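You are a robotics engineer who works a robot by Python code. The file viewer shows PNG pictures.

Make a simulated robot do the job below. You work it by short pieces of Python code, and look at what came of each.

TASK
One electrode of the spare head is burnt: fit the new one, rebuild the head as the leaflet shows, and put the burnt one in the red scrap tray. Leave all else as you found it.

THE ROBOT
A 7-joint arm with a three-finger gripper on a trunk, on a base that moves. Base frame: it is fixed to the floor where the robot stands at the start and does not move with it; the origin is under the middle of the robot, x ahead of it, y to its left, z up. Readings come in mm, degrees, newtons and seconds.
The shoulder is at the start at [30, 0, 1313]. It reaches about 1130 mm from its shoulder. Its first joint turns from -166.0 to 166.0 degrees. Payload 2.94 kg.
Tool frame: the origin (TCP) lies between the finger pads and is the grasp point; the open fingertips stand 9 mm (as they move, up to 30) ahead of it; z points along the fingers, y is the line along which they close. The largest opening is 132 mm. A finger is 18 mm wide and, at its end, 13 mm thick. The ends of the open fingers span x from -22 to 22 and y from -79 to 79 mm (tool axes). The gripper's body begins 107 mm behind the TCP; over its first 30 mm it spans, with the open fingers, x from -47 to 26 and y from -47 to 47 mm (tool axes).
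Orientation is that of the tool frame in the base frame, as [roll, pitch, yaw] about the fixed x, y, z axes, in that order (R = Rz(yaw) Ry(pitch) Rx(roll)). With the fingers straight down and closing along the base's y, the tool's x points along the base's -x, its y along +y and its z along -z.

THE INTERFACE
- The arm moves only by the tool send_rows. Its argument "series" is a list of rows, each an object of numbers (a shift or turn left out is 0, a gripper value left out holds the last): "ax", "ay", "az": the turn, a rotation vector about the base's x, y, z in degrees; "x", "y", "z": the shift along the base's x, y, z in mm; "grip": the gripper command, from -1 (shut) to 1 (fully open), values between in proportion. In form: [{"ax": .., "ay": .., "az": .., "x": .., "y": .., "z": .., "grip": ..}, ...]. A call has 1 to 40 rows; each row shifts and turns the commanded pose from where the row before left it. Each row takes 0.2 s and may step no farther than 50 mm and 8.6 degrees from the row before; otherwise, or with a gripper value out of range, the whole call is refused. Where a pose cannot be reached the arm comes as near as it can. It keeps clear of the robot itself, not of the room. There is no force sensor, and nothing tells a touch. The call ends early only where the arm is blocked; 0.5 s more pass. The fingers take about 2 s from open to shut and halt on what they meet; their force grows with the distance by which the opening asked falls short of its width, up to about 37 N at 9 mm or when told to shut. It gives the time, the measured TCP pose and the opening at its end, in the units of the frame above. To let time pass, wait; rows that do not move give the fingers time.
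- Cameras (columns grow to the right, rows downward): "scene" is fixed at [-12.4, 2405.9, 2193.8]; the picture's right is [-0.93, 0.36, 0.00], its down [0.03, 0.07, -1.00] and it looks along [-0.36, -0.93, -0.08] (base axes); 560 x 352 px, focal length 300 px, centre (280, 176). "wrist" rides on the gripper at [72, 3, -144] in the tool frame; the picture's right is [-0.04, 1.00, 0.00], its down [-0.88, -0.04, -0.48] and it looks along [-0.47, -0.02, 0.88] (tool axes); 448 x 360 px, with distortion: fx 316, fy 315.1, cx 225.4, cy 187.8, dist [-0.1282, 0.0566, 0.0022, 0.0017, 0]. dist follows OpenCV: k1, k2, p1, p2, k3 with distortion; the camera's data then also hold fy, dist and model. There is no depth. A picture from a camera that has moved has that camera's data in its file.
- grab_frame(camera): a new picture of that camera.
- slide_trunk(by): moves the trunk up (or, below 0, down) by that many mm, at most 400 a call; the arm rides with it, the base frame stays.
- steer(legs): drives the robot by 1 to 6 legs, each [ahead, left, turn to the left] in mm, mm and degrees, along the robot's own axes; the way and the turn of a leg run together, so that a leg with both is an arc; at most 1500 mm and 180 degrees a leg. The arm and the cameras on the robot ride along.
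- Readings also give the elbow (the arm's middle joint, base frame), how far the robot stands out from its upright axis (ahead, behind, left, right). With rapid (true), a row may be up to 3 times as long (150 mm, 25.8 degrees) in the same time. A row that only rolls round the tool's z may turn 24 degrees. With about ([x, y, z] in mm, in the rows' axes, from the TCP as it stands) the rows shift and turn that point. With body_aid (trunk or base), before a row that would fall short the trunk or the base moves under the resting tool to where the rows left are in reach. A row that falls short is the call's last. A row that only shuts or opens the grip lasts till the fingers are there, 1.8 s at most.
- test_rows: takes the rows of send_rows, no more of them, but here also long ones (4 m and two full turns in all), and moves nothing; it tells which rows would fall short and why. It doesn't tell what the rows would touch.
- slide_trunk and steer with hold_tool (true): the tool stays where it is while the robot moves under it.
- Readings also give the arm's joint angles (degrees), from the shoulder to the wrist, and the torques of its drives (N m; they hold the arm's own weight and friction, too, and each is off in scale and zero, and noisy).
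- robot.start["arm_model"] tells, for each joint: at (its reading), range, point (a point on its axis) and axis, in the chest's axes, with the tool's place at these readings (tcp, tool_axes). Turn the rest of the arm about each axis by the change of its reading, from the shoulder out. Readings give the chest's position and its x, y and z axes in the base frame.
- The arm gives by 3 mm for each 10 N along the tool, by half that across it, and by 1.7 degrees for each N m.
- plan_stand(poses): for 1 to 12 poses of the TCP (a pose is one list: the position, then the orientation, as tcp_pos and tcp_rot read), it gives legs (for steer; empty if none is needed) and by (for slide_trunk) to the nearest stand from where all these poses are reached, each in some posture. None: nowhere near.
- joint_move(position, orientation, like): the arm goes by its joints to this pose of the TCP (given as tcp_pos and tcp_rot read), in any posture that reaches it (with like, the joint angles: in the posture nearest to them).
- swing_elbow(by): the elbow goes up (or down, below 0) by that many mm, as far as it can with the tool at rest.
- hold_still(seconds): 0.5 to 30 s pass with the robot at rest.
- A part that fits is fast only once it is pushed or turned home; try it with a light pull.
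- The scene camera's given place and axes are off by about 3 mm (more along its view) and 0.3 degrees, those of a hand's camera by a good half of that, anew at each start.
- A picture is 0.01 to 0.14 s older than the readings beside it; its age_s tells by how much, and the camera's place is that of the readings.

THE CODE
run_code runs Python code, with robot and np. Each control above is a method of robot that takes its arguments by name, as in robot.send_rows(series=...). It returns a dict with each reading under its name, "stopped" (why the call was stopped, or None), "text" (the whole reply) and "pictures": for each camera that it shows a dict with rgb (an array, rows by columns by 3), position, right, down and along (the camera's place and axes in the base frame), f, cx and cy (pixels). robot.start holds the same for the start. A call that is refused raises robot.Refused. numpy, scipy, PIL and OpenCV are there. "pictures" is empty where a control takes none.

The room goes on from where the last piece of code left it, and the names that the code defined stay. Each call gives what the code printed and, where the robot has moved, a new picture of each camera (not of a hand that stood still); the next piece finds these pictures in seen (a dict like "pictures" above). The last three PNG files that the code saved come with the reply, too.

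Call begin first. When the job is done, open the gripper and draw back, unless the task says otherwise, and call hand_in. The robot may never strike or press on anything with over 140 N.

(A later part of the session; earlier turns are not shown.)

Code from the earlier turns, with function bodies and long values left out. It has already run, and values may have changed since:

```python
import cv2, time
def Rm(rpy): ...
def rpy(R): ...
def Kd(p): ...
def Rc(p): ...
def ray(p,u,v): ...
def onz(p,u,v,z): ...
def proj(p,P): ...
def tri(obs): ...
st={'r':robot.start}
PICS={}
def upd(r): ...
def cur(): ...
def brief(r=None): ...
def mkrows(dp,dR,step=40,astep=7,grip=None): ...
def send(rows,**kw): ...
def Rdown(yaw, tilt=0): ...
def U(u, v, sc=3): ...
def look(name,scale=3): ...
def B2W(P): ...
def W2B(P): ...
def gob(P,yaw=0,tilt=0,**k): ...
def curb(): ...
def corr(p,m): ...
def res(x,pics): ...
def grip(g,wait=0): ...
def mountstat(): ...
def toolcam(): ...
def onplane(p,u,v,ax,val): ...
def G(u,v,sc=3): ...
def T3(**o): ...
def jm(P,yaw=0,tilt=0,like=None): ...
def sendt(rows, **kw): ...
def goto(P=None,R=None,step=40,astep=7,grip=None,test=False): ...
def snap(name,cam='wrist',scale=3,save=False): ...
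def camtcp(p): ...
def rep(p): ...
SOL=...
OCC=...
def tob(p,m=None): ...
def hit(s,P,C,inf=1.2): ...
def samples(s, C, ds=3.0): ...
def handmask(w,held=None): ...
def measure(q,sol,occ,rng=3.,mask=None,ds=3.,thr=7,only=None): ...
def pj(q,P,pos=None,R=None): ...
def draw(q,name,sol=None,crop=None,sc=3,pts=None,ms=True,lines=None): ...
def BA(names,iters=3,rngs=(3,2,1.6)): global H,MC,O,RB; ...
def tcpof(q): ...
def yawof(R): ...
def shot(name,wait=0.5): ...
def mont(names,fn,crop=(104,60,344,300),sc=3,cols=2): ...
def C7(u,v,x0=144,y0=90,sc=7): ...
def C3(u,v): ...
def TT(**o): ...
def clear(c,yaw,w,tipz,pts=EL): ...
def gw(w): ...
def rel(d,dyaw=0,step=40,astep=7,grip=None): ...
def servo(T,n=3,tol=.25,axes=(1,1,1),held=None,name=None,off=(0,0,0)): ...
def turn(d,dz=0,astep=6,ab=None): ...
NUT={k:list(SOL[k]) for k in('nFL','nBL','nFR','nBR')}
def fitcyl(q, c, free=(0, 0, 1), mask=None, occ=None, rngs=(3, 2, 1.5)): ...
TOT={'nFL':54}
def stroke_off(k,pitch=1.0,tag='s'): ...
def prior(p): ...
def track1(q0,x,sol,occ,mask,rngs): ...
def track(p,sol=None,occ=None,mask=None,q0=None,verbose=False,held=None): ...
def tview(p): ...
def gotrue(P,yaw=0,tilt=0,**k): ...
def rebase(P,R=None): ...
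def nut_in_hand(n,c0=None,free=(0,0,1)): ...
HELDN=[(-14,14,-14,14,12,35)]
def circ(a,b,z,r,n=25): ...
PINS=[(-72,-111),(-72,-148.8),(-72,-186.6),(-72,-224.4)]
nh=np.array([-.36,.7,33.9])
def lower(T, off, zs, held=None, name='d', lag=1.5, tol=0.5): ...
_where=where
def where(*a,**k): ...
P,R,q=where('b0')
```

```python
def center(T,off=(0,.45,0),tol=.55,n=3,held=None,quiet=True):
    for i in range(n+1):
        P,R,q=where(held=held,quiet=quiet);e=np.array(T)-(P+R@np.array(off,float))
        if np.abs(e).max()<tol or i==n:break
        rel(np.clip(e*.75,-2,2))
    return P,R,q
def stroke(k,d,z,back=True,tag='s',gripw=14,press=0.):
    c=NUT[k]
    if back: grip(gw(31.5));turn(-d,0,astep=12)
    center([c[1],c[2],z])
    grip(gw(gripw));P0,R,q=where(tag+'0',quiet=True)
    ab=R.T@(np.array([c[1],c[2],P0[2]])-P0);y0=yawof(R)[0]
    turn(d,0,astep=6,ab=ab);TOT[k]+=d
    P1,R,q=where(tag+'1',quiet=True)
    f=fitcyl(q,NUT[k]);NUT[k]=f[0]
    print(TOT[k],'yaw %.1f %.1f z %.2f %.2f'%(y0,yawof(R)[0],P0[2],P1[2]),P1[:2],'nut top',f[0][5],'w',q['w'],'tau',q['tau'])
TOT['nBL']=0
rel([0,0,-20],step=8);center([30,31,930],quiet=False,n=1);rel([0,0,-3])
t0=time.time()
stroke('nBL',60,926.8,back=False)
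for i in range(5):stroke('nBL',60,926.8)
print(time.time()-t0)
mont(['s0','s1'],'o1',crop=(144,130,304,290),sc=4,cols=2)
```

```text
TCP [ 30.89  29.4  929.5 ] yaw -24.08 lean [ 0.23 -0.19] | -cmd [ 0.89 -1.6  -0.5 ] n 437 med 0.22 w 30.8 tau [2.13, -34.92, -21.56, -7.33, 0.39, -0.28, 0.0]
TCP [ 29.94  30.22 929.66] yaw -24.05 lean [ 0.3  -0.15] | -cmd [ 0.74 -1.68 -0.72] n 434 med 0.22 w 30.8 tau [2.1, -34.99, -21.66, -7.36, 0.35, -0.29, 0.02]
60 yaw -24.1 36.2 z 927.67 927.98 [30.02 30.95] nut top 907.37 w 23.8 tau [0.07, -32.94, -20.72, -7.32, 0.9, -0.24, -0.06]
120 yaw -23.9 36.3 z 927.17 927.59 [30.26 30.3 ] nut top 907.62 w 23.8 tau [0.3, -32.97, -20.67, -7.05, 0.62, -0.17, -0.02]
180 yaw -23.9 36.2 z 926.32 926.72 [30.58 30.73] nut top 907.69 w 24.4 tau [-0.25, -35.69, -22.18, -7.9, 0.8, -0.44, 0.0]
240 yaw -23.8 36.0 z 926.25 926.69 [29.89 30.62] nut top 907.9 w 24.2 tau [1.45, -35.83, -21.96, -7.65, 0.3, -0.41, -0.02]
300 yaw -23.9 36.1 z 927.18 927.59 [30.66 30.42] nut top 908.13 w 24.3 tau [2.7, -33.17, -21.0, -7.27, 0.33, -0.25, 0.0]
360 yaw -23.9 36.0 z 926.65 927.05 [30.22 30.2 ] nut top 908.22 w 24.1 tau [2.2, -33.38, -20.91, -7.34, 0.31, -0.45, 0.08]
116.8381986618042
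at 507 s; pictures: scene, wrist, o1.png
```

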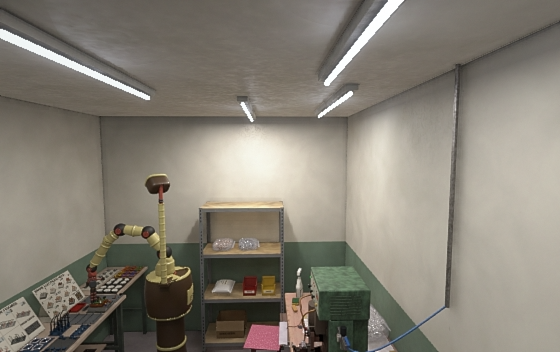

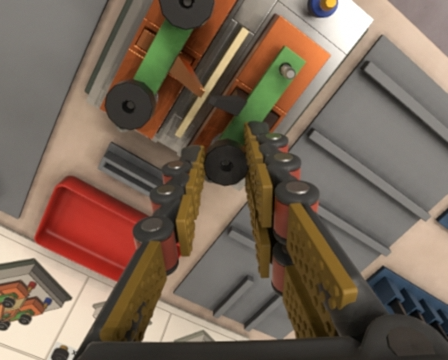

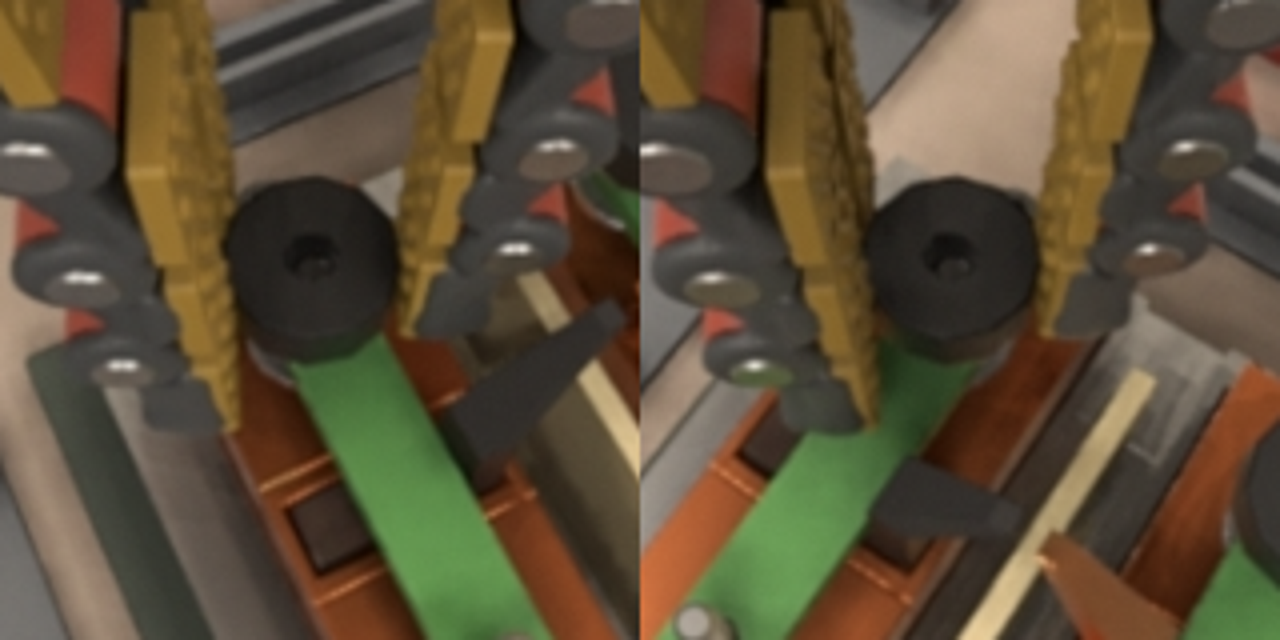

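```python
t0=time.time()
for i in range(9):stroke('nBL',60,926.8)
print(time.time()-t0)
```

```text
420 yaw -23.9 36.0 z 926.48 926.88 [29.79 30.89] nut top 908.39 w 24.3 tau [2.19, -32.98, -20.22, -6.66, 0.52, 0.13, -0.08]
480 yaw -23.9 36.1 z 926.79 927.17 [30.69 30.51] nut top 908.73 w 24.6 tau [-0.06, -35.96, -22.42, -8.12, 0.75, -0.48, -0.03]
540 yaw -23.9 36.5 z 927.11 927.53 [30.48 30.61] nut top 908.71 w 24.3 tau [2.24, -33.88, -20.82, -7.23, 0.51, -0.54, -0.05]
600 yaw -23.9 36.3 z 926.30 926.66 [30.66 31.1 ] nut top 908.79 w 24.0 tau [2.79, -33.6, -21.09, -7.31, 0.15, -0.36, 0.07]
660 yaw -23.8 36.0 z 926.76 927.18 [30.12 30.04] nut top 909.08 w 24.6 tau [2.14, -36.2, -22.28, -7.84, 0.17, -0.51, -0.03]
720 yaw -23.9 36.0 z 927.05 927.41 [30.34 30.24] nut top 909.27 w 23.8 tau [1.92, -32.75, -21.73, -8.94, 0.47, -1.18, -0.05]
780 yaw -24.0 36.1 z 927.32 927.72 [30.35 30.93] nut top 909.49 w 24.0 tau [2.49, -35.69, -21.6, -7.5, 0.36, -0.36, 0.01]
840 yaw -23.8 36.2 z 927.31 927.70 [30.5  30.26] nut top 909.57 w 23.9 tau [2.5, -34.41, -20.96, -7.49, 0.28, -0.69, 0.05]
900 yaw -23.8 36.0 z 927.02 927.37 [30.73 30.89] nut top 909.76 w 24.1 tau [2.36, -33.71, -20.18, -6.39, 0.22, -0.19, -0.06]
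170.99153900146484
at 592 s; pictures: scene, wrist
```

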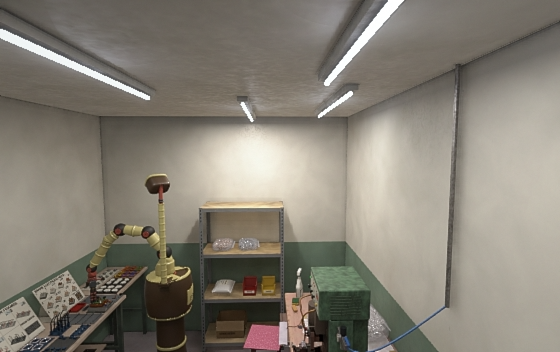

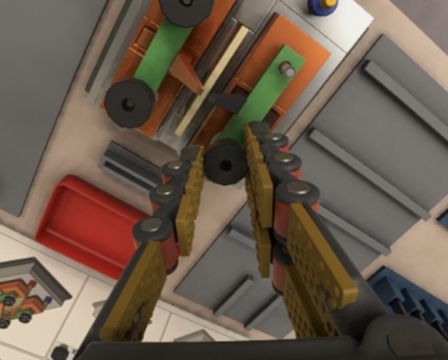

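```python
for i in range(9):stroke('nBL',60,926.3)
mont(['s0','s1'],'o1',crop=(144,130,304,290),sc=4,cols=2)
```

```text
960 yaw -23.9 36.1 z 925.88 926.26 [30.51 31.08] nut top 910.0 w 23.7 tau [0.06, -35.21, -22.31, -8.04, 0.96, -0.23, -0.01]
1020 yaw -23.9 36.1 z 926.31 926.73 [30.39 30.2 ] nut top 910.2 w 24.2 tau [0.28, -34.57, -21.18, -6.95, 0.88, -0.01, -0.05]
1080 yaw -23.9 36.2 z 926.13 926.53 [30.3  30.42] nut top 910.28 w 24.2 tau [2.51, -35.14, -22.01, -7.71, 0.33, -0.18, 0.01]
1140 yaw -23.9 36.0 z 926.47 926.94 [30.45 31.06] nut top 910.38 w 24.1 tau [2.39, -35.46, -22.26, -7.93, 0.36, -0.19, 0.03]
1200 yaw -24.0 36.0 z 925.99 926.40 [30.49 30.28] nut top 910.69 w 23.9 tau [0.27, -34.26, -21.59, -7.9, 0.93, -0.55, -0.04]
1260 yaw -23.8 36.0 z 925.61 926.04 [30.16 30.18] nut top 910.83 w 24.0 tau [2.24, -35.69, -22.01, -7.82, 0.29, -0.31, 0.05]
1320 yaw -23.9 36.3 z 926.54 926.93 [30.54 31.28] nut top 910.83 w 24.1 tau [2.22, -34.95, -20.26, -5.6, 0.3, 0.56, 0.01]
1380 yaw -24.0 36.0 z 926.76 927.12 [30.82 30.5 ] nut top 911.21 w 24.1 tau [-0.13, -33.67, -21.45, -7.73, 0.73, -0.46, -0.03]
1440 yaw -24.0 36.1 z 925.88 926.26 [30.32 30.29] nut top 911.28 w 24.2 tau [-0.14, -33.6, -20.66, -6.64, 0.98, 0.24, -0.05]
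at 669 s; pictures: scene, wrist, o1.png
```

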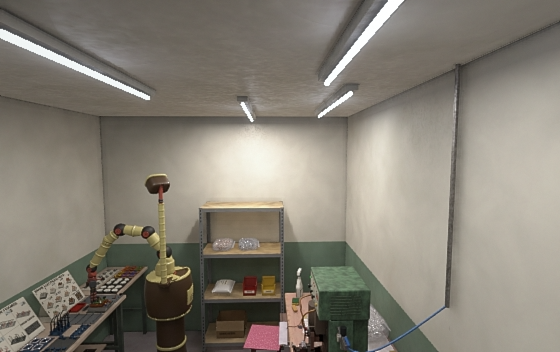

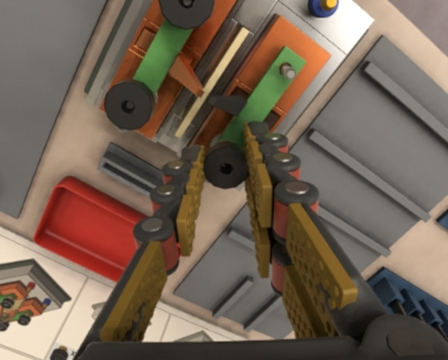

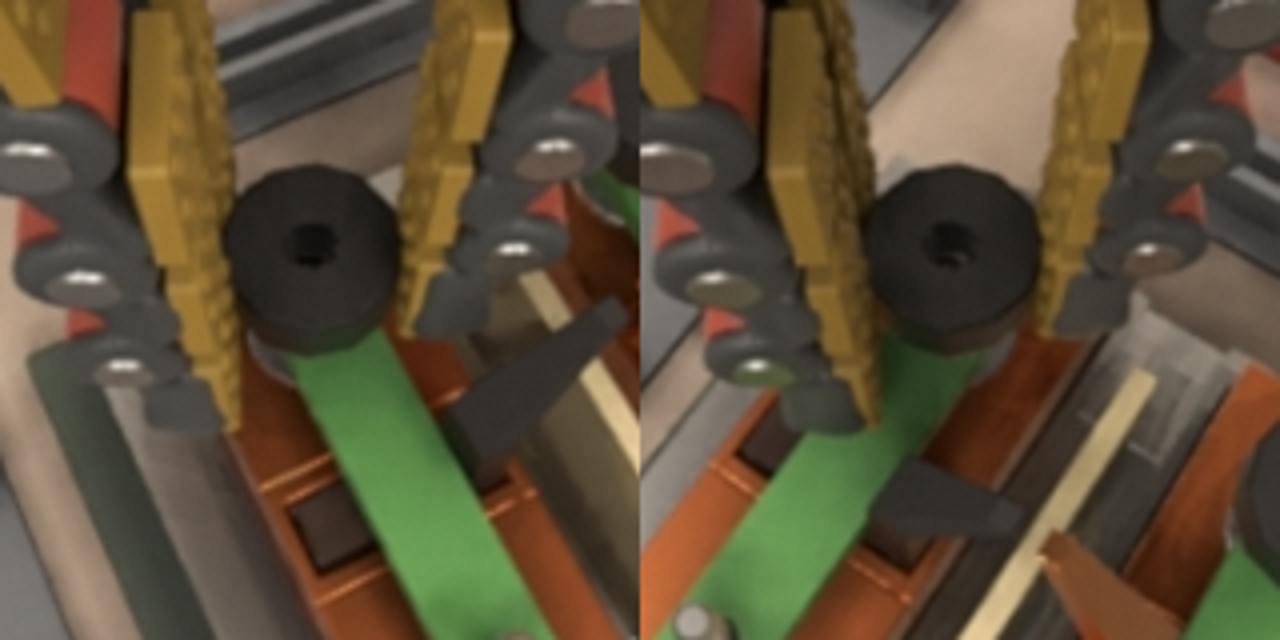

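```python
stroke('nBL',60,926.0)
grip(gw(31.5));turn(-60,0,astep=12);center([30,31,925.6],tol=.45,n=4)
grip(gw(14));P,R,q=where('k0');rebase(P);Pk=P.copy()
ab=R.T@(np.array([30,31,P[2]])-P);print(ab)
turn(15,0.3,astep=5,ab=ab);P,R,q=where('k1')
c0=['cyl',ab[0],-ab[1],12.62,901-Pk[2],911.3-Pk[2]];print(c0)
for i in range(9):
    if i<4: turn(5,1.5,astep=2.5,ab=ab)
    else:
        e=np.array([30,31,0])-(P+R@ab);e[2]=0;rel(np.clip(e*.5,-.5,.5)+[0,0,2.2],step=1.2)
    P,R,q=where('k%d'%(i+2));c=nut_in_hand('k%d'%(i+2),c0);print(c)
    if q['w']<23 or c[0][5]<c0[5]-2 or P[2]-W2B(st['P'])[2]<-2.2:print('stop');break
mont(['k0','k%d'%(i),'k%d'%(i+1),'k%d'%(i+2)],'o1',crop=(164,130,284,290),sc=4,cols=4)
```

```text
1500 yaw -24.0 35.8 z 926.48 927.04 [30.73 31.25] nut top 912.13 w 23.9 tau [2.05, -35.04, -21.6, -7.23, 0.37, -0.19, 0.04]
TCP [ 29.59  30.12 926.13] yaw -23.64 lean [ 0.37 -0.21] | -cmd [ 0.84 -2.03 -0.72] n 408 med 0.22 w 24.2 tau [1.92, -34.57, -21.37, -7.35, 0.35, -0.26, 0.01]
[-0.02  0.97 -0.  ]
TCP [ 29.9   29.98 926.39] yaw -8.81 lean [ 0.26 -0.27] | -cmd [ 0.07 -0.07 -0.04] n 415 med 0.18 w 24.2 tau [2.17, -35.27, -21.59, -7.41, 0.37, -0.25, 0.04]
['cyl', np.float64(-0.02353374571143586), np.float64(-0.9689325010969332), 12.62, np.float64(-25.13074851694296), np.float64(-14.830748516943004)]
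TCP [ 30.07  30.02 927.93] yaw -4.11 lean [ 0.11 -0.16] | -cmd [ 0.16 -0.01  0.  ] n 415 med 0.21 w 24.2 tau [2.24, -35.2, -21.65, -7.43, 0.39, -0.36, -0.02]
(['cyl', -0.02, -0.97, 12.62, -24.82, -14.52], 80, 0.21)
TCP [ 30.22  30.58 929.81] yaw 1.00 lean [-0.05 -0.33] | -cmd [0.23 0.55 0.38] n 431 med 0.16 w 24.2 tau [2.14, -35.12, -21.4, -7.41, 0.31, -0.23, 0.02]
(['cyl', -0.02, -0.97, 12.62, -24.8, -14.5], 81, 0.18)
TCP [ 29.95  30.76 931.63] yaw 5.93 lean [ 0.24 -0.09] | -cmd [-0.13  0.73  0.7 ] n 424 med 0.16 w 24.2 tau [1.22, -35.13, -21.96, -7.74, 0.51, -0.27, 0.05]
(['cyl', -0.02, -0.97, 12.62, -24.88, -14.58], 81, 0.17)
TCP [ 30.21  30.8  932.93] yaw 11.05 lean [ 0.06 -0.24] | -cmd [0.04 0.76 0.5 ] n 450 med 0.16 w 24.2 tau [2.15, -34.94, -21.59, -7.41, 0.41, -0.26, 0.02]
(['cyl', -0.02, -0.97, 12.62, -24.87, -14.57], 83, 0.17)
TCP [ 30.16  30.01 934.75] yaw 11.05 lean [ 0.13 -0.2 ] | -cmd [0.01 0.35 0.12] n 456 med 0.17 w 24.2 tau [1.88, -35.0, -21.71, -7.58, 0.3, -0.23, 0.04]
(['cyl', -0.02, -0.97, 12.62, -24.87, -14.57], 82, 0.19)
TCP [ 30.39  29.98 936.58] yaw 11.04 lean [ 0.08 -0.22] | -cmd [ 0.25  0.3  -0.25] n 457 med 0.19 w 24.2 tau [2.04, -34.89, -21.56, -7.47, 0.36, -0.27, 0.02]
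(['cyl', -0.02, -0.97, 12.62, -24.8, -14.5], 84, 0.23)
TCP [ 30.39  29.95 938.24] yaw 11.05 lean [ 0.11 -0.23] | -cmd [ 0.36  0.24 -0.79] n 461 med 0.18 w 24.2 tau [1.94, -34.84, -21.75, -7.51, 0.34, -0.25, 0.03]
(['cyl', -0.02, -0.97, 12.62, -24.81, -14.51], 83, 0.22)
TCP [ 30.54  29.87 940.8 ] yaw 11.04 lean [ 0.08 -0.2 ] | -cmd [ 0.62  0.11 -0.43] n 466 med 0.18 w 24.2 tau [2.01, -35.3, -21.52, -7.37, 0.36, -0.31, 0.0]
(['cyl', -0.02, -0.97, 12.62, -24.82, -14.52], 84, 0.2)
TCP [ 30.58  30.35 942.82] yaw 11.07 lean [ 0.12 -0.19] | -cmd [ 0.85  0.5  -0.61] n 468 med 0.19 w 24.2 tau [2.12, -34.76, -21.64, -7.69, 0.39, -0.25, -0.02]
(['cyl', -0.02, -0.97, 12.62, -24.79, -14.49], 84, 0.22)
at 696 s; pictures: scene, wrist, o1.png
```

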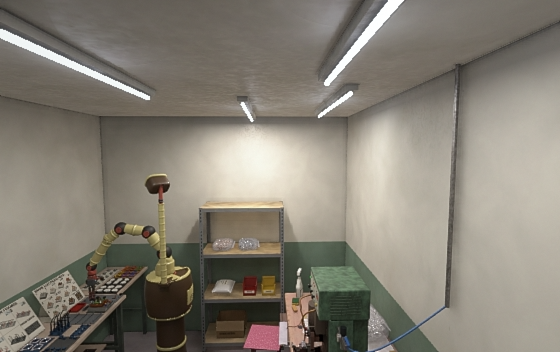

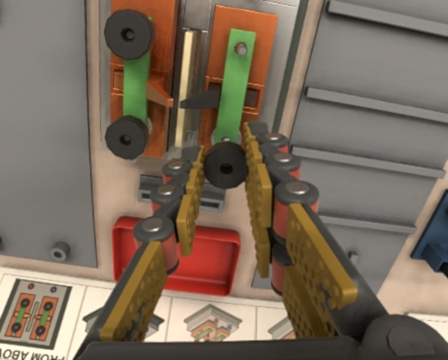

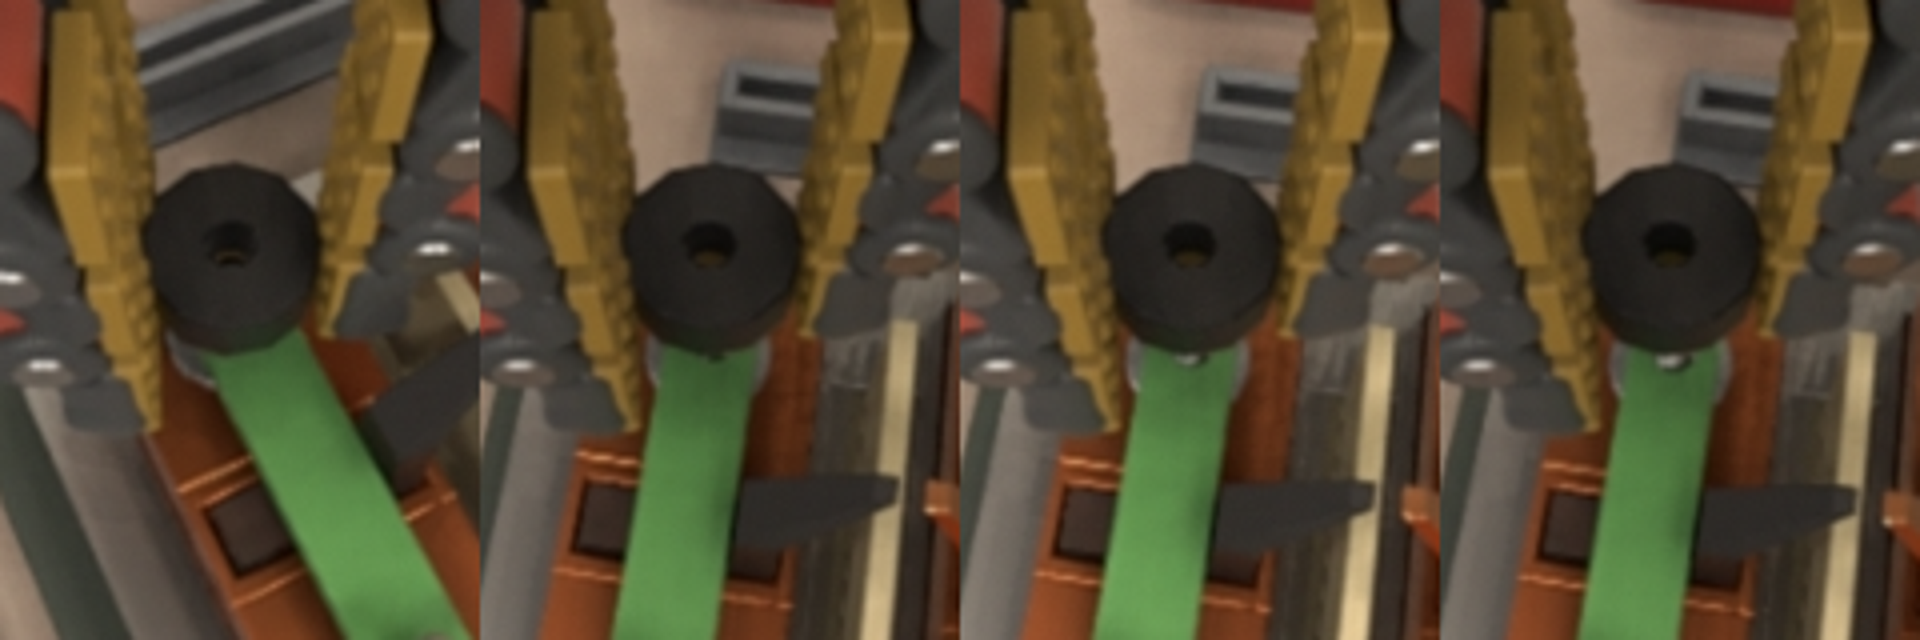

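```python
OCC['nBL']=['cyl',30,31,3.5,887,905]
rel([0,0,35],step=12)
gob([-71.9,-111,978],0,0,step=25)
gob([-71.9,-111,900],0,0,step=20)
P,R,q=where('p0',held=HELDN);c=nut_in_hand('p0',c0,free=(1,1,0));print(c)
nh=np.array([c[0][1],-c[0][2],-c0[5]+19.7]);print(nh)
lower((-71.95,-111),nh,[842,834,832],HELDN,lag=3)
draw(st['q'],'o1',lines=[circ(a,b,z,2.5) for a,b in PINS for z in(820.2,829.5)],sc=4,crop=(80,100,440,300))
```

```text
TCP [ -71.04 -111.49  898.78] yaw 0.47 lean [0.27 0.06] | -cmd [ 0.86 -0.49 -1.22] n 179 med 0.18 w 24.2 tau [1.98, -31.07, -19.34, -5.18, 0.3, -0.24, 0.02]
(['cyl', -0.19, -0.83, 12.62, -25.13, -14.83], 83, 0.18)
[-0.19  0.83 34.53]
want z 842 at [ -72.02 -110.06  843.39] w 24.2 tau [2.1, -31.34, -19.25, -4.79] n 147
want z 834 at [ -71.69 -110.25  833.92] w 24.2 tau [2.11, -31.14, -19.26, -4.91] n 135
want z 832 at [ -72.71 -111.28  832.01] w 24.2 tau [2.12, -31.12, -18.7, -4.92] n 126
at 705 s; pictures: scene, wrist, o1.png
```

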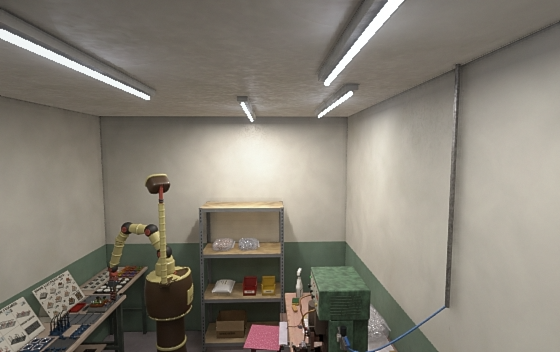

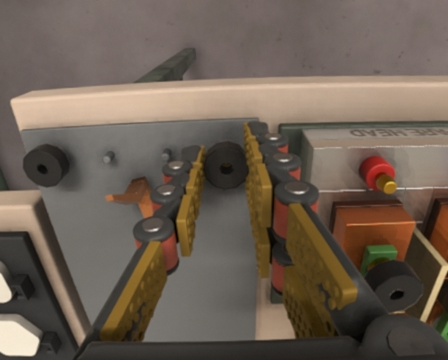

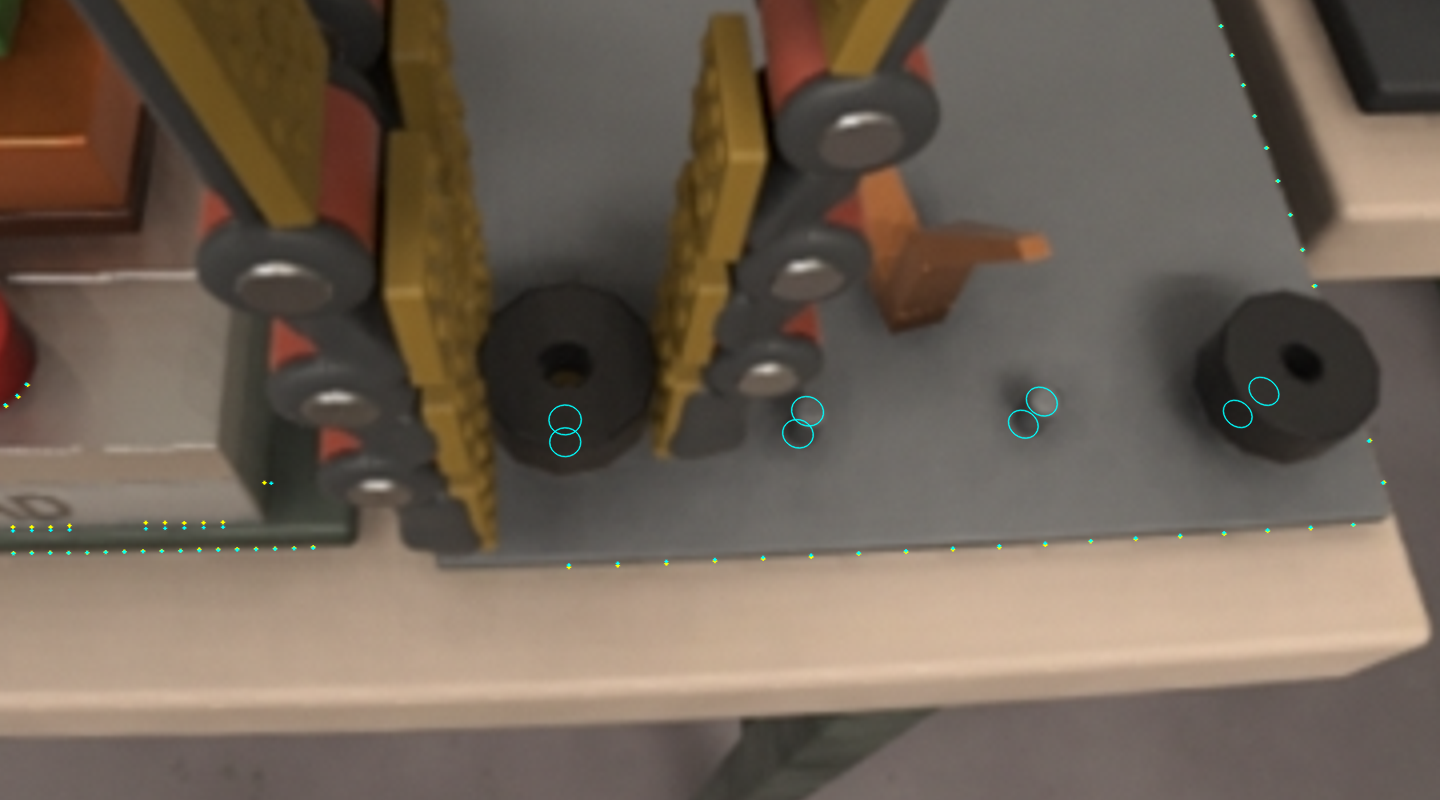

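```python
ok=lower((-71.95,-111),nh,[828.5,825,821],HELDN,lag=2)
if ok:
    grip(gw(31));where('p1',HELDN)
    rel([0,0,45],step=10);P,R,q=where('p2');print(fitcyl(q,['cyl',-72,-111,12.62,829.6,839.9],(1,1,0),mask=handmask(31)))
    OCC['park1']=['cyl',-72,-111,13,820,840]
    rel([0,0,80]);grip(1)
    gob([0,31,975],0,0);P,R,q=where();rebase(P,R)
    gob([0,31,945],0,-22);P,R,q=where('w0')
    gob([0,31,975],0,0);gob([0,55,975],-90,0)
    gob([0,85,925],-90,35);P,R,q=where('w1')
    gob([0,55,975],-90,0)
    mont(['w0'],'o1',crop=(144,100,304,260),sc=8,cols=1);mont(['w1'],'o2',crop=(144,110,324,230),sc=8,cols=1)
```

```text
want z 828.5 at [ -72.51 -111.43  828.69] w 24.2 tau [2.01, -31.49, -19.21, -4.81] n 123
want z 825 at [ -71.98 -110.64  824.75] w 24.2 tau [2.02, -31.17, -19.14, -4.85] n 119
want z 821 at [ -72.14 -110.7   821.37] w 24.2 tau [1.99, -30.94, -18.67, -4.53] n 113
TCP [ -72.38 -111.49  855.19] yaw 0.44 lean [ 0.1  -0.09] | -cmd [-0.42  0.72 -0.29] n 111 med 0.22 w 31.2 tau [2.14, -31.27, -18.92, -4.73, 0.35, -0.18, 0.0]
TCP [ -72.16 -111.16  899.37] yaw 0.45 lean [0.17 0.03] | -cmd [-0.2   1.05 -1.11] n 174 med 0.21 w 31.2 tau [2.06, -30.28, -19.55, -5.42, 0.35, -0.17, 0.03]
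(['cyl', -71.74, -110.34, 12.62, 829.6, 839.9], 74, 0.22)
TCP [ -0.61  32.22 974.51] yaw 0.15 lean [ 0.19 -0.13] | -cmd [-0.61  1.22 -0.49] n 729 med 0.16 w 131.4 tau [2.45, -32.94, -21.04, -7.33, 0.48, -0.32, -0.04]
TCP [  2.21  30.07 943.48] yaw 0.20 lean [-21.26   0.02] | -cmd [ 2.21 -0.93 -1.52] n 692 med 0.15 w 131.4 tau [2.06, -38.53, -21.81, -7.54, 0.45, 0.54, -0.06]
TCP [  0.2   86.39 923.  ] yaw -90.17 lean [  0.12 -32.89] | -cmd [ 0.2   1.39 -2.  ] n 460 med 0.20 w 131.4 tau [2.04, -35.92, -21.18, -6.79, -0.35, 0.78, 0.06]
at 728 s; pictures: scene, wrist, o1.png, o2.png
```

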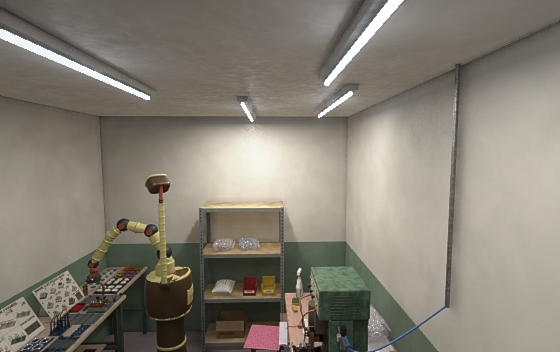

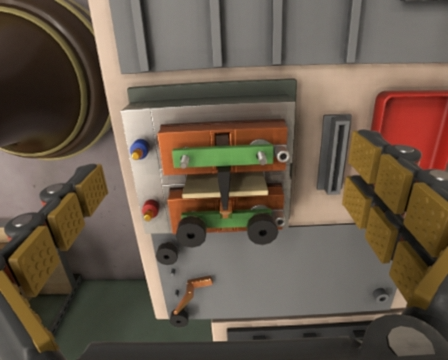

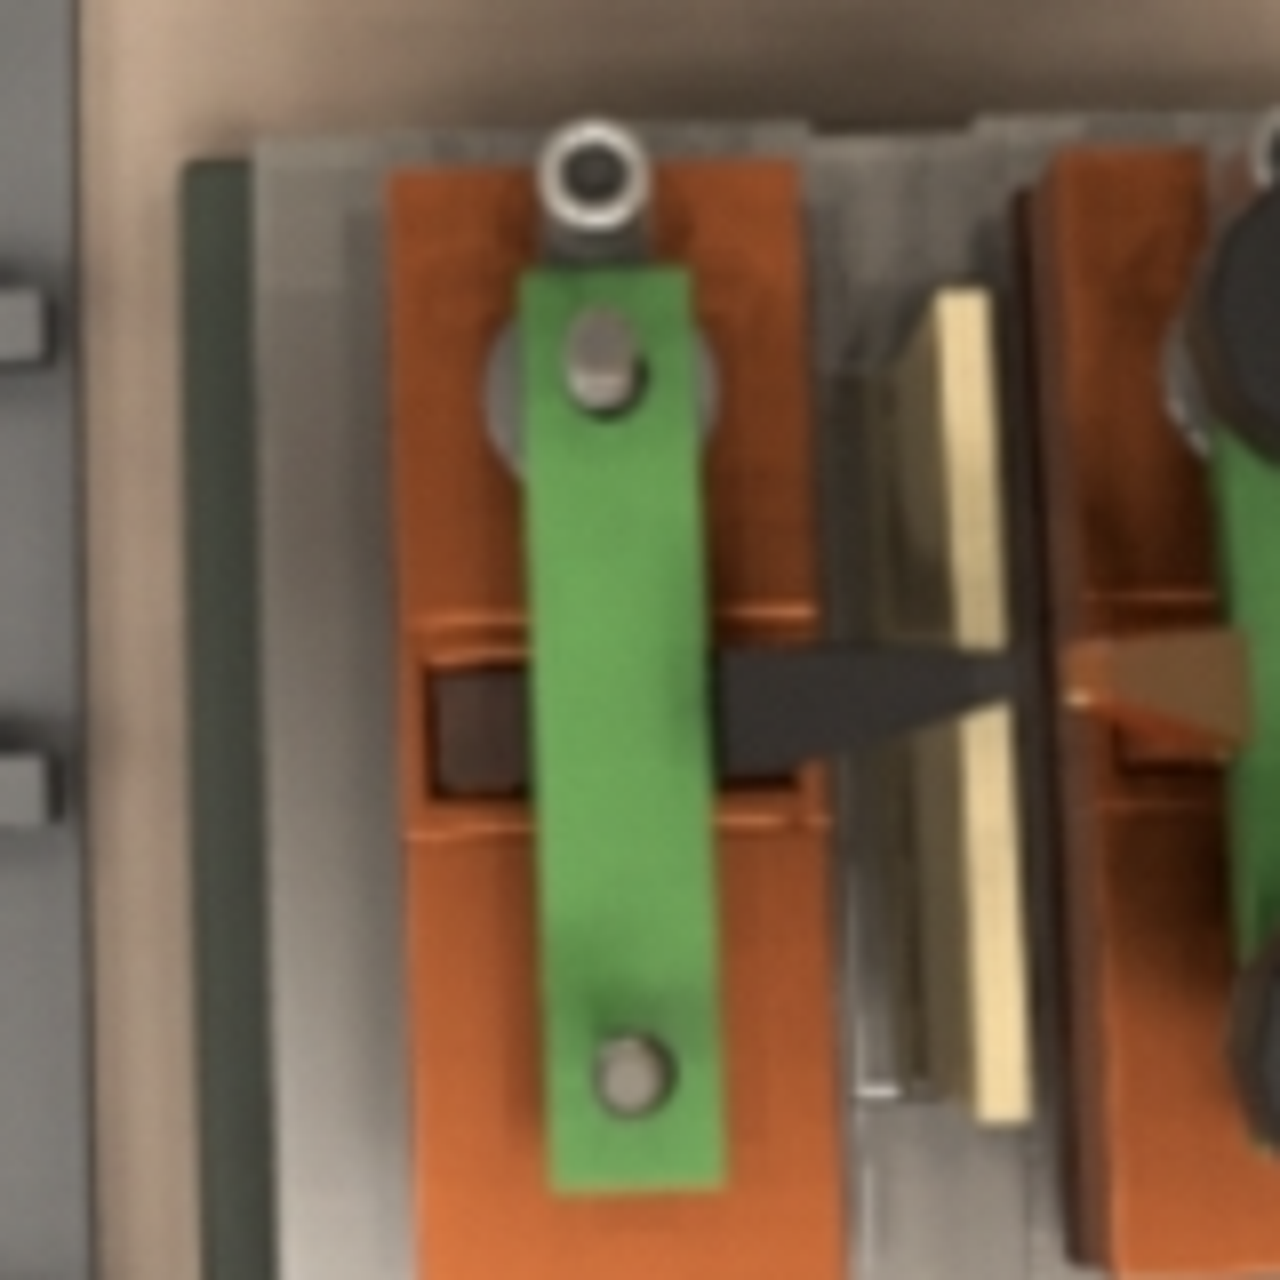

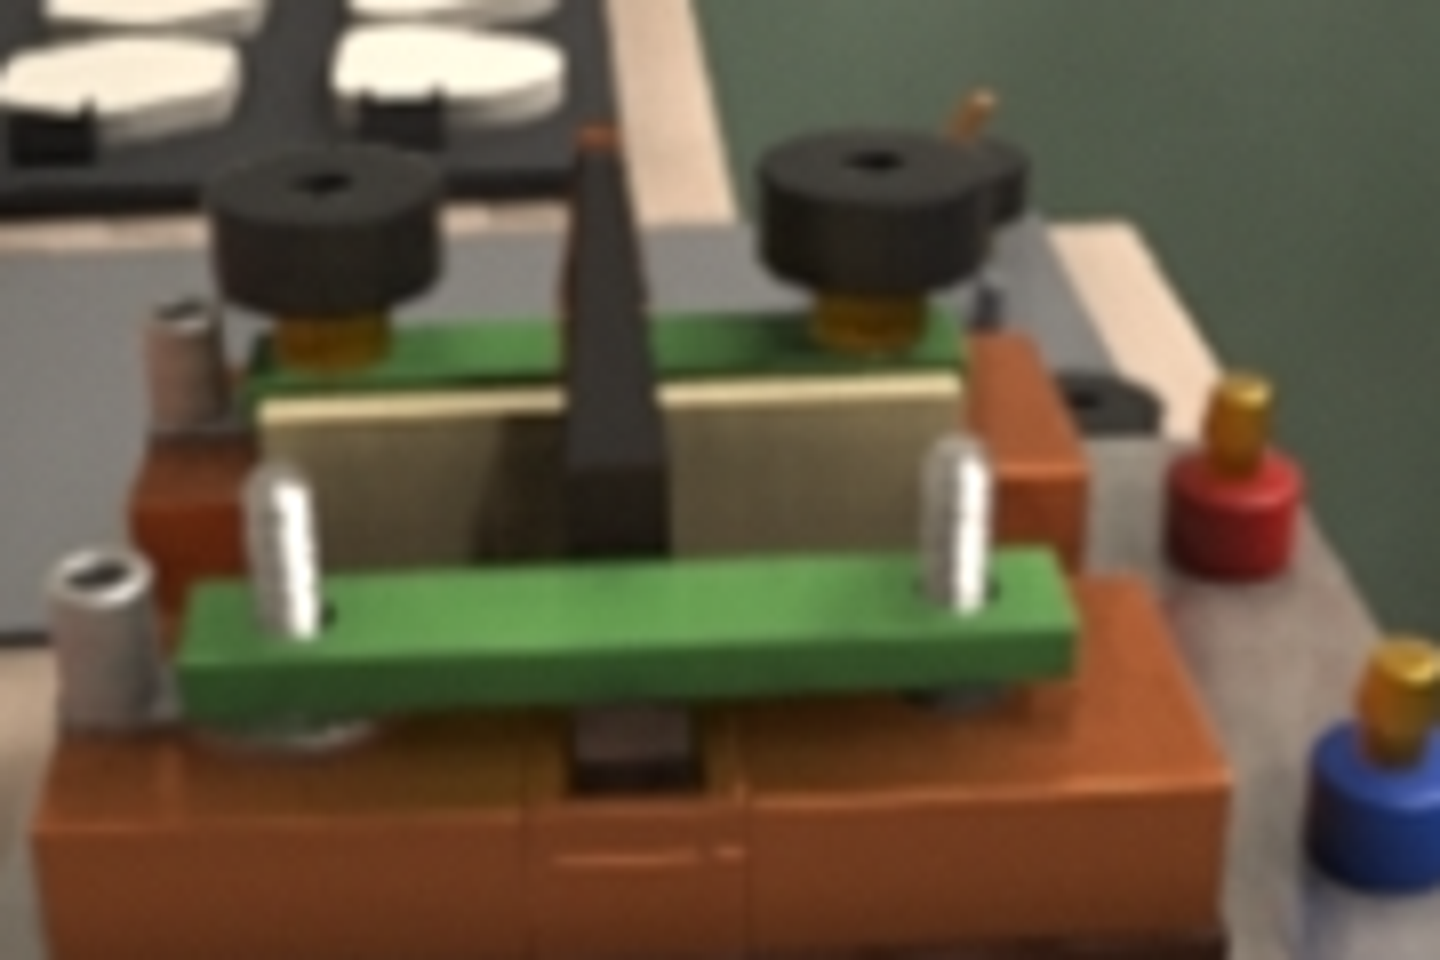

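```python
q=track(PICS['w1']);print('stud tops',onplane(q,*C7(280,470,144,110,8),1,31),onplane(q,*C7(957,442,144,110,8),1,31))
q0=track(PICS['w0'])
print(tri([(q,*C7(280,470,144,110,8)),(q0,*C7(602,340,144,100,8))]),tri([(q,*C7(957,442,144,110,8)),(q0,*C7(630,1078,144,100,8))]))
print('bar corners',[onz(q0,*C7(u,v,144,100,8),887.7) for u,v in((521,273),(691,266),(551,1194),(726,1189))])
print('pocket',[onz(q0,*C7(u,v,144,100,8),878.8) for u,v in((422,664),(426,802),(800,794))])
BAR0=list(SOL['barL']);OCC['barL']=SOL.pop('barL')
gob([-28,31,975],0,0);grip(gw(21));P,R,q=where();rebase(P,R)
gob([-28,31,940],0,0);center([-28,31,940],off=(0,0,0),quiet=False,n=2)
rel([0,0,-20],step=6);center([-28,31,920],off=(0,0,0),quiet=False,n=3,tol=.5);snap('r0')
mont(['r0'],'o1',crop=(144,100,304,280),sc=6,cols=1)
```

```text
stud tops [ 29.41  31.   903.14] [-29.8   31.   903.21]
(array([ 29.64,  30.92, 903.14]), array([0.22, 0.22])) (array([-29.69,  30.86, 903.14]), array([0.13, 0.13]))
bar corners [array([ 39.39,  37.6 , 887.7 ]), array([ 39.53,  22.65, 887.7 ]), array([-40.39,  37.67, 887.7 ]), array([-40.56,  22.83, 887.7 ])]
pocket [array([  5.96,  47.77, 878.8 ]), array([ -6.43,  47.77, 878.8 ]), array([ -6.94,  14.39, 878.8 ])]
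TCP [-27.44  30.06 974.82] yaw 0.06 lean [-0.05  0.33] | -cmd [ 0.56 -0.94 -0.18] n 546 med 0.15 w 21.1 tau [2.09, -31.0, -20.84, -6.95, 0.36, -0.22, 0.01]
TCP [-27.49  31.25 940.44] yaw 0.07 lean [ 0.1  -0.36] | -cmd [0.51 0.25 0.44] n 460 med 0.14 w 21.1 tau [2.38, -32.05, -20.26, -6.31, 0.38, -0.29, 0.0]
TCP [-27.41  30.98 920.4 ] yaw 0.05 lean [ 0.07 -0.36] | -cmd [ 0.59 -0.02  0.4 ] n 405 med 0.16 w 21.1 tau [2.0, -31.85, -20.32, -6.35, 0.34, -0.21, -0.01]
TCP [-28.24  31.01 920.06] yaw 0.05 lean [ 0.11 -0.39] | -cmd [ 0.2  -0.01  0.36] n 397 med 0.15 w 21.1 tau [2.05, -32.49, -20.25, -5.98, 0.36, -0.31, -0.01]
at 739 s; pictures: scene, wrist, o1.png
```

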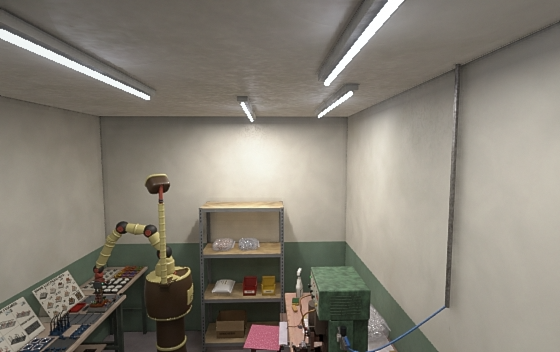

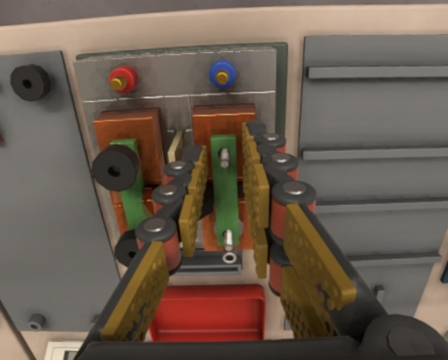

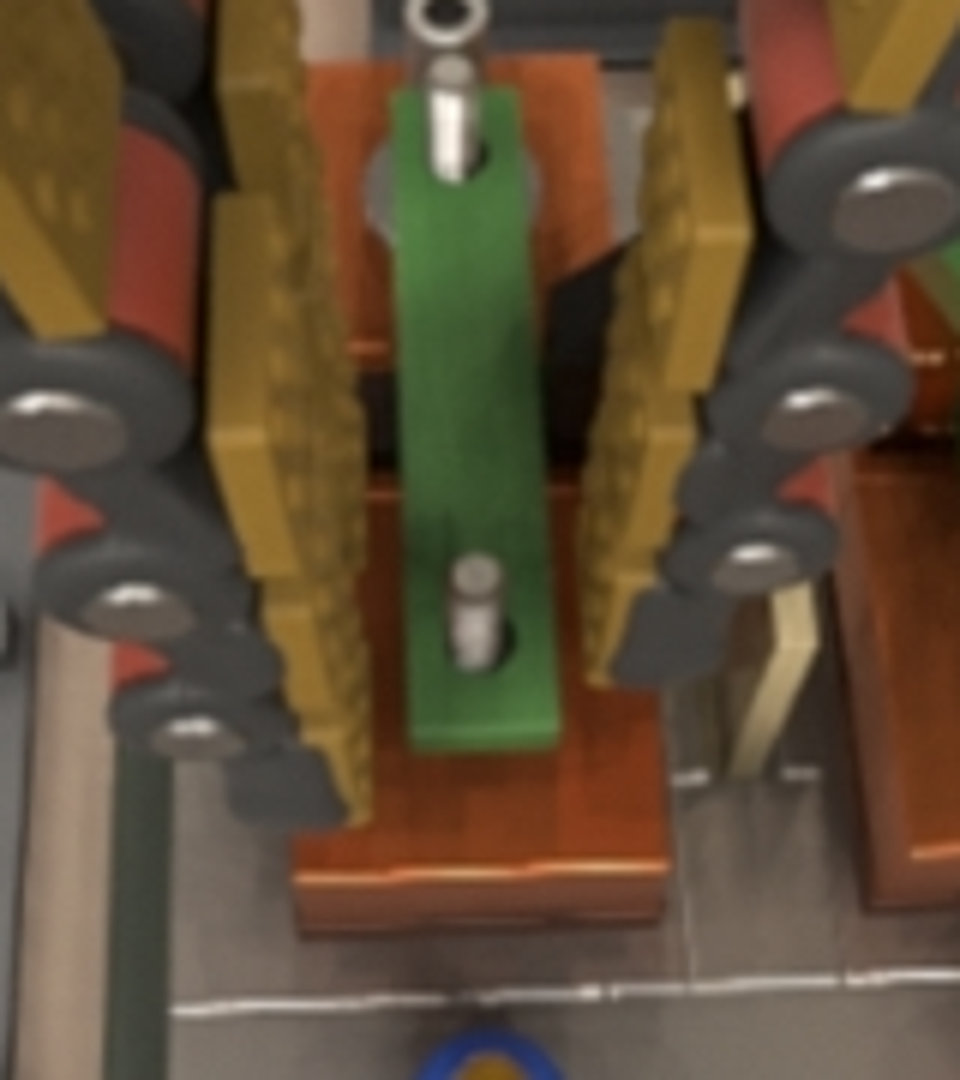

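```python
rel([-.8,-.5,-8],step=2);P,R,q=where()
for i in range(6):
    rel([0,0,-1],step=1);P,R,q=where()
    if P[2]-W2B(st['P'])[2]>1.6 or q['tau'][1]>-30.3:print('touch');break
snap('r1');mont(['r1'],'o1',crop=(144,100,304,280),sc=6,cols=1)
```

```text
TCP [-29.04  30.8  912.46] yaw 0.06 lean [ 0.07 -0.36] | -cmd [0.21 0.29 0.76] n 374 med 0.16 w 21.1 tau [1.99, -32.0, -20.27, -6.1, 0.34, -0.2, 0.01]
TCP [-29.07  30.8  910.79] yaw 0.07 lean [ 0.12 -0.36] | -cmd [0.17 0.28 0.09] n 364 med 0.16 w 21.1 tau [2.01, -32.09, -20.32, -6.2, 0.33, -0.19, 0.01]
TCP [-28.96  30.7  909.39] yaw 0.05 lean [ 0.09 -0.38] | -cmd [ 0.28  0.18 -0.32] n 359 med 0.16 w 21.1 tau [2.01, -32.4, -20.17, -5.98, 0.32, -0.24, 0.0]
TCP [-29.94  30.66 908.92] yaw 0.04 lean [ 0.07 -0.34] | -cmd [-0.69  0.14  0.22] n 355 med 0.17 w 21.1 tau [2.03, -31.37, -19.86, -5.97, 0.35, -0.13, -0.02]
TCP [-29.71  31.43 908.76] yaw 0.05 lean [-0.1  -0.36] | -cmd [-0.47  0.91  1.06] n 351 med 0.18 w 21.1 tau [1.6, -31.28, -19.56, -5.97, 0.43, -0.34, 0.02]
TCP [-29.72  31.4  908.73] yaw 0.06 lean [-0.09 -0.28] | -cmd [-0.47  0.88  2.02] n 353 med 0.17 w 21.1 tau [1.86, -30.05, -18.97, -5.9, 0.44, -0.52, -0.02]
touch
at 745 s; pictures: scene, wrist, o1.png
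```

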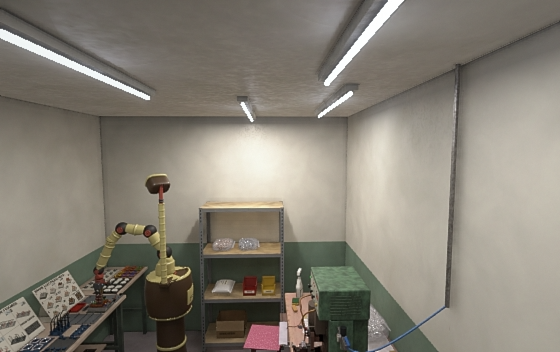

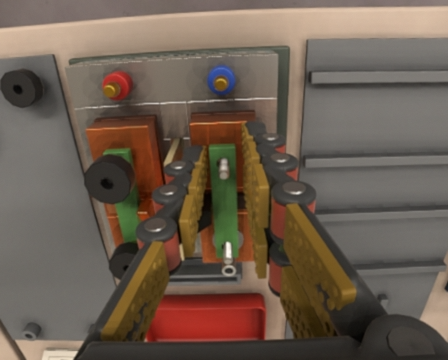

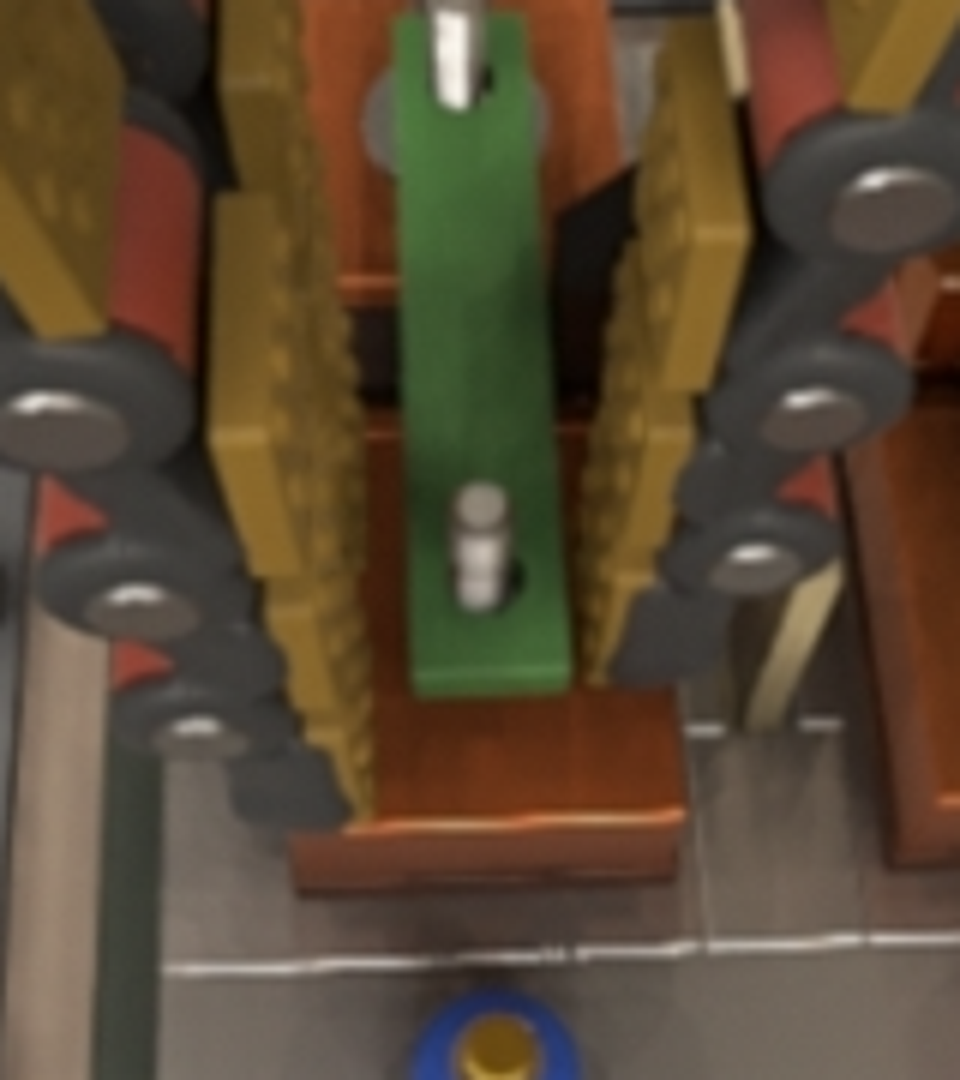

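```python
rel([0,-.2,2.1],step=1);P,R,q=where()
grip(gw(4));P,R,q=where('r2');PB,RBAR=P.copy(),R.copy()
rel([0,0,3],step=1);P,R,q=where('r3')
P,R,q=where('r4',wait=5)
mont(['r2','r3','r4'],'o1',crop=(184,80,264,250),sc=7,cols=3)
```

```text
TCP [-29.74  30.78 909.04] yaw 0.06 lean [ 0.1  -0.38] | -cmd [-0.5   0.46  0.24] n 351 med 0.17 w 21.1 tau [2.03, -32.29, -20.08, -6.13, 0.27, -0.24, 0.01]
TCP [-29.5   30.69 908.81] yaw 0.07 lean [ 0.03 -0.44] | -cmd [-0.26  0.38  0.01] n 381 med 0.17 w 15.1 tau [2.02, -32.16, -20.2, -6.07, 0.34, -0.27, 0.0]
TCP [-29.54  31.5  911.92] yaw 0.03 lean [ 0.   -0.45] | -cmd [-0.29  1.19  0.11] n 388 med 0.16 w 15.1 tau [2.02, -32.15, -20.28, -6.12, 0.34, -0.25, 0.01]
TCP [-29.54  31.52 911.92] yaw 0.04 lean [ 0.01 -0.45] | -cmd [-0.3   1.21  0.12] n 388 med 0.16 w 15.0 tau [2.08, -32.26, -20.29, -5.98, 0.33, -0.22, 0.04]
at 755 s; pictures: scene, wrist, o1.png
```

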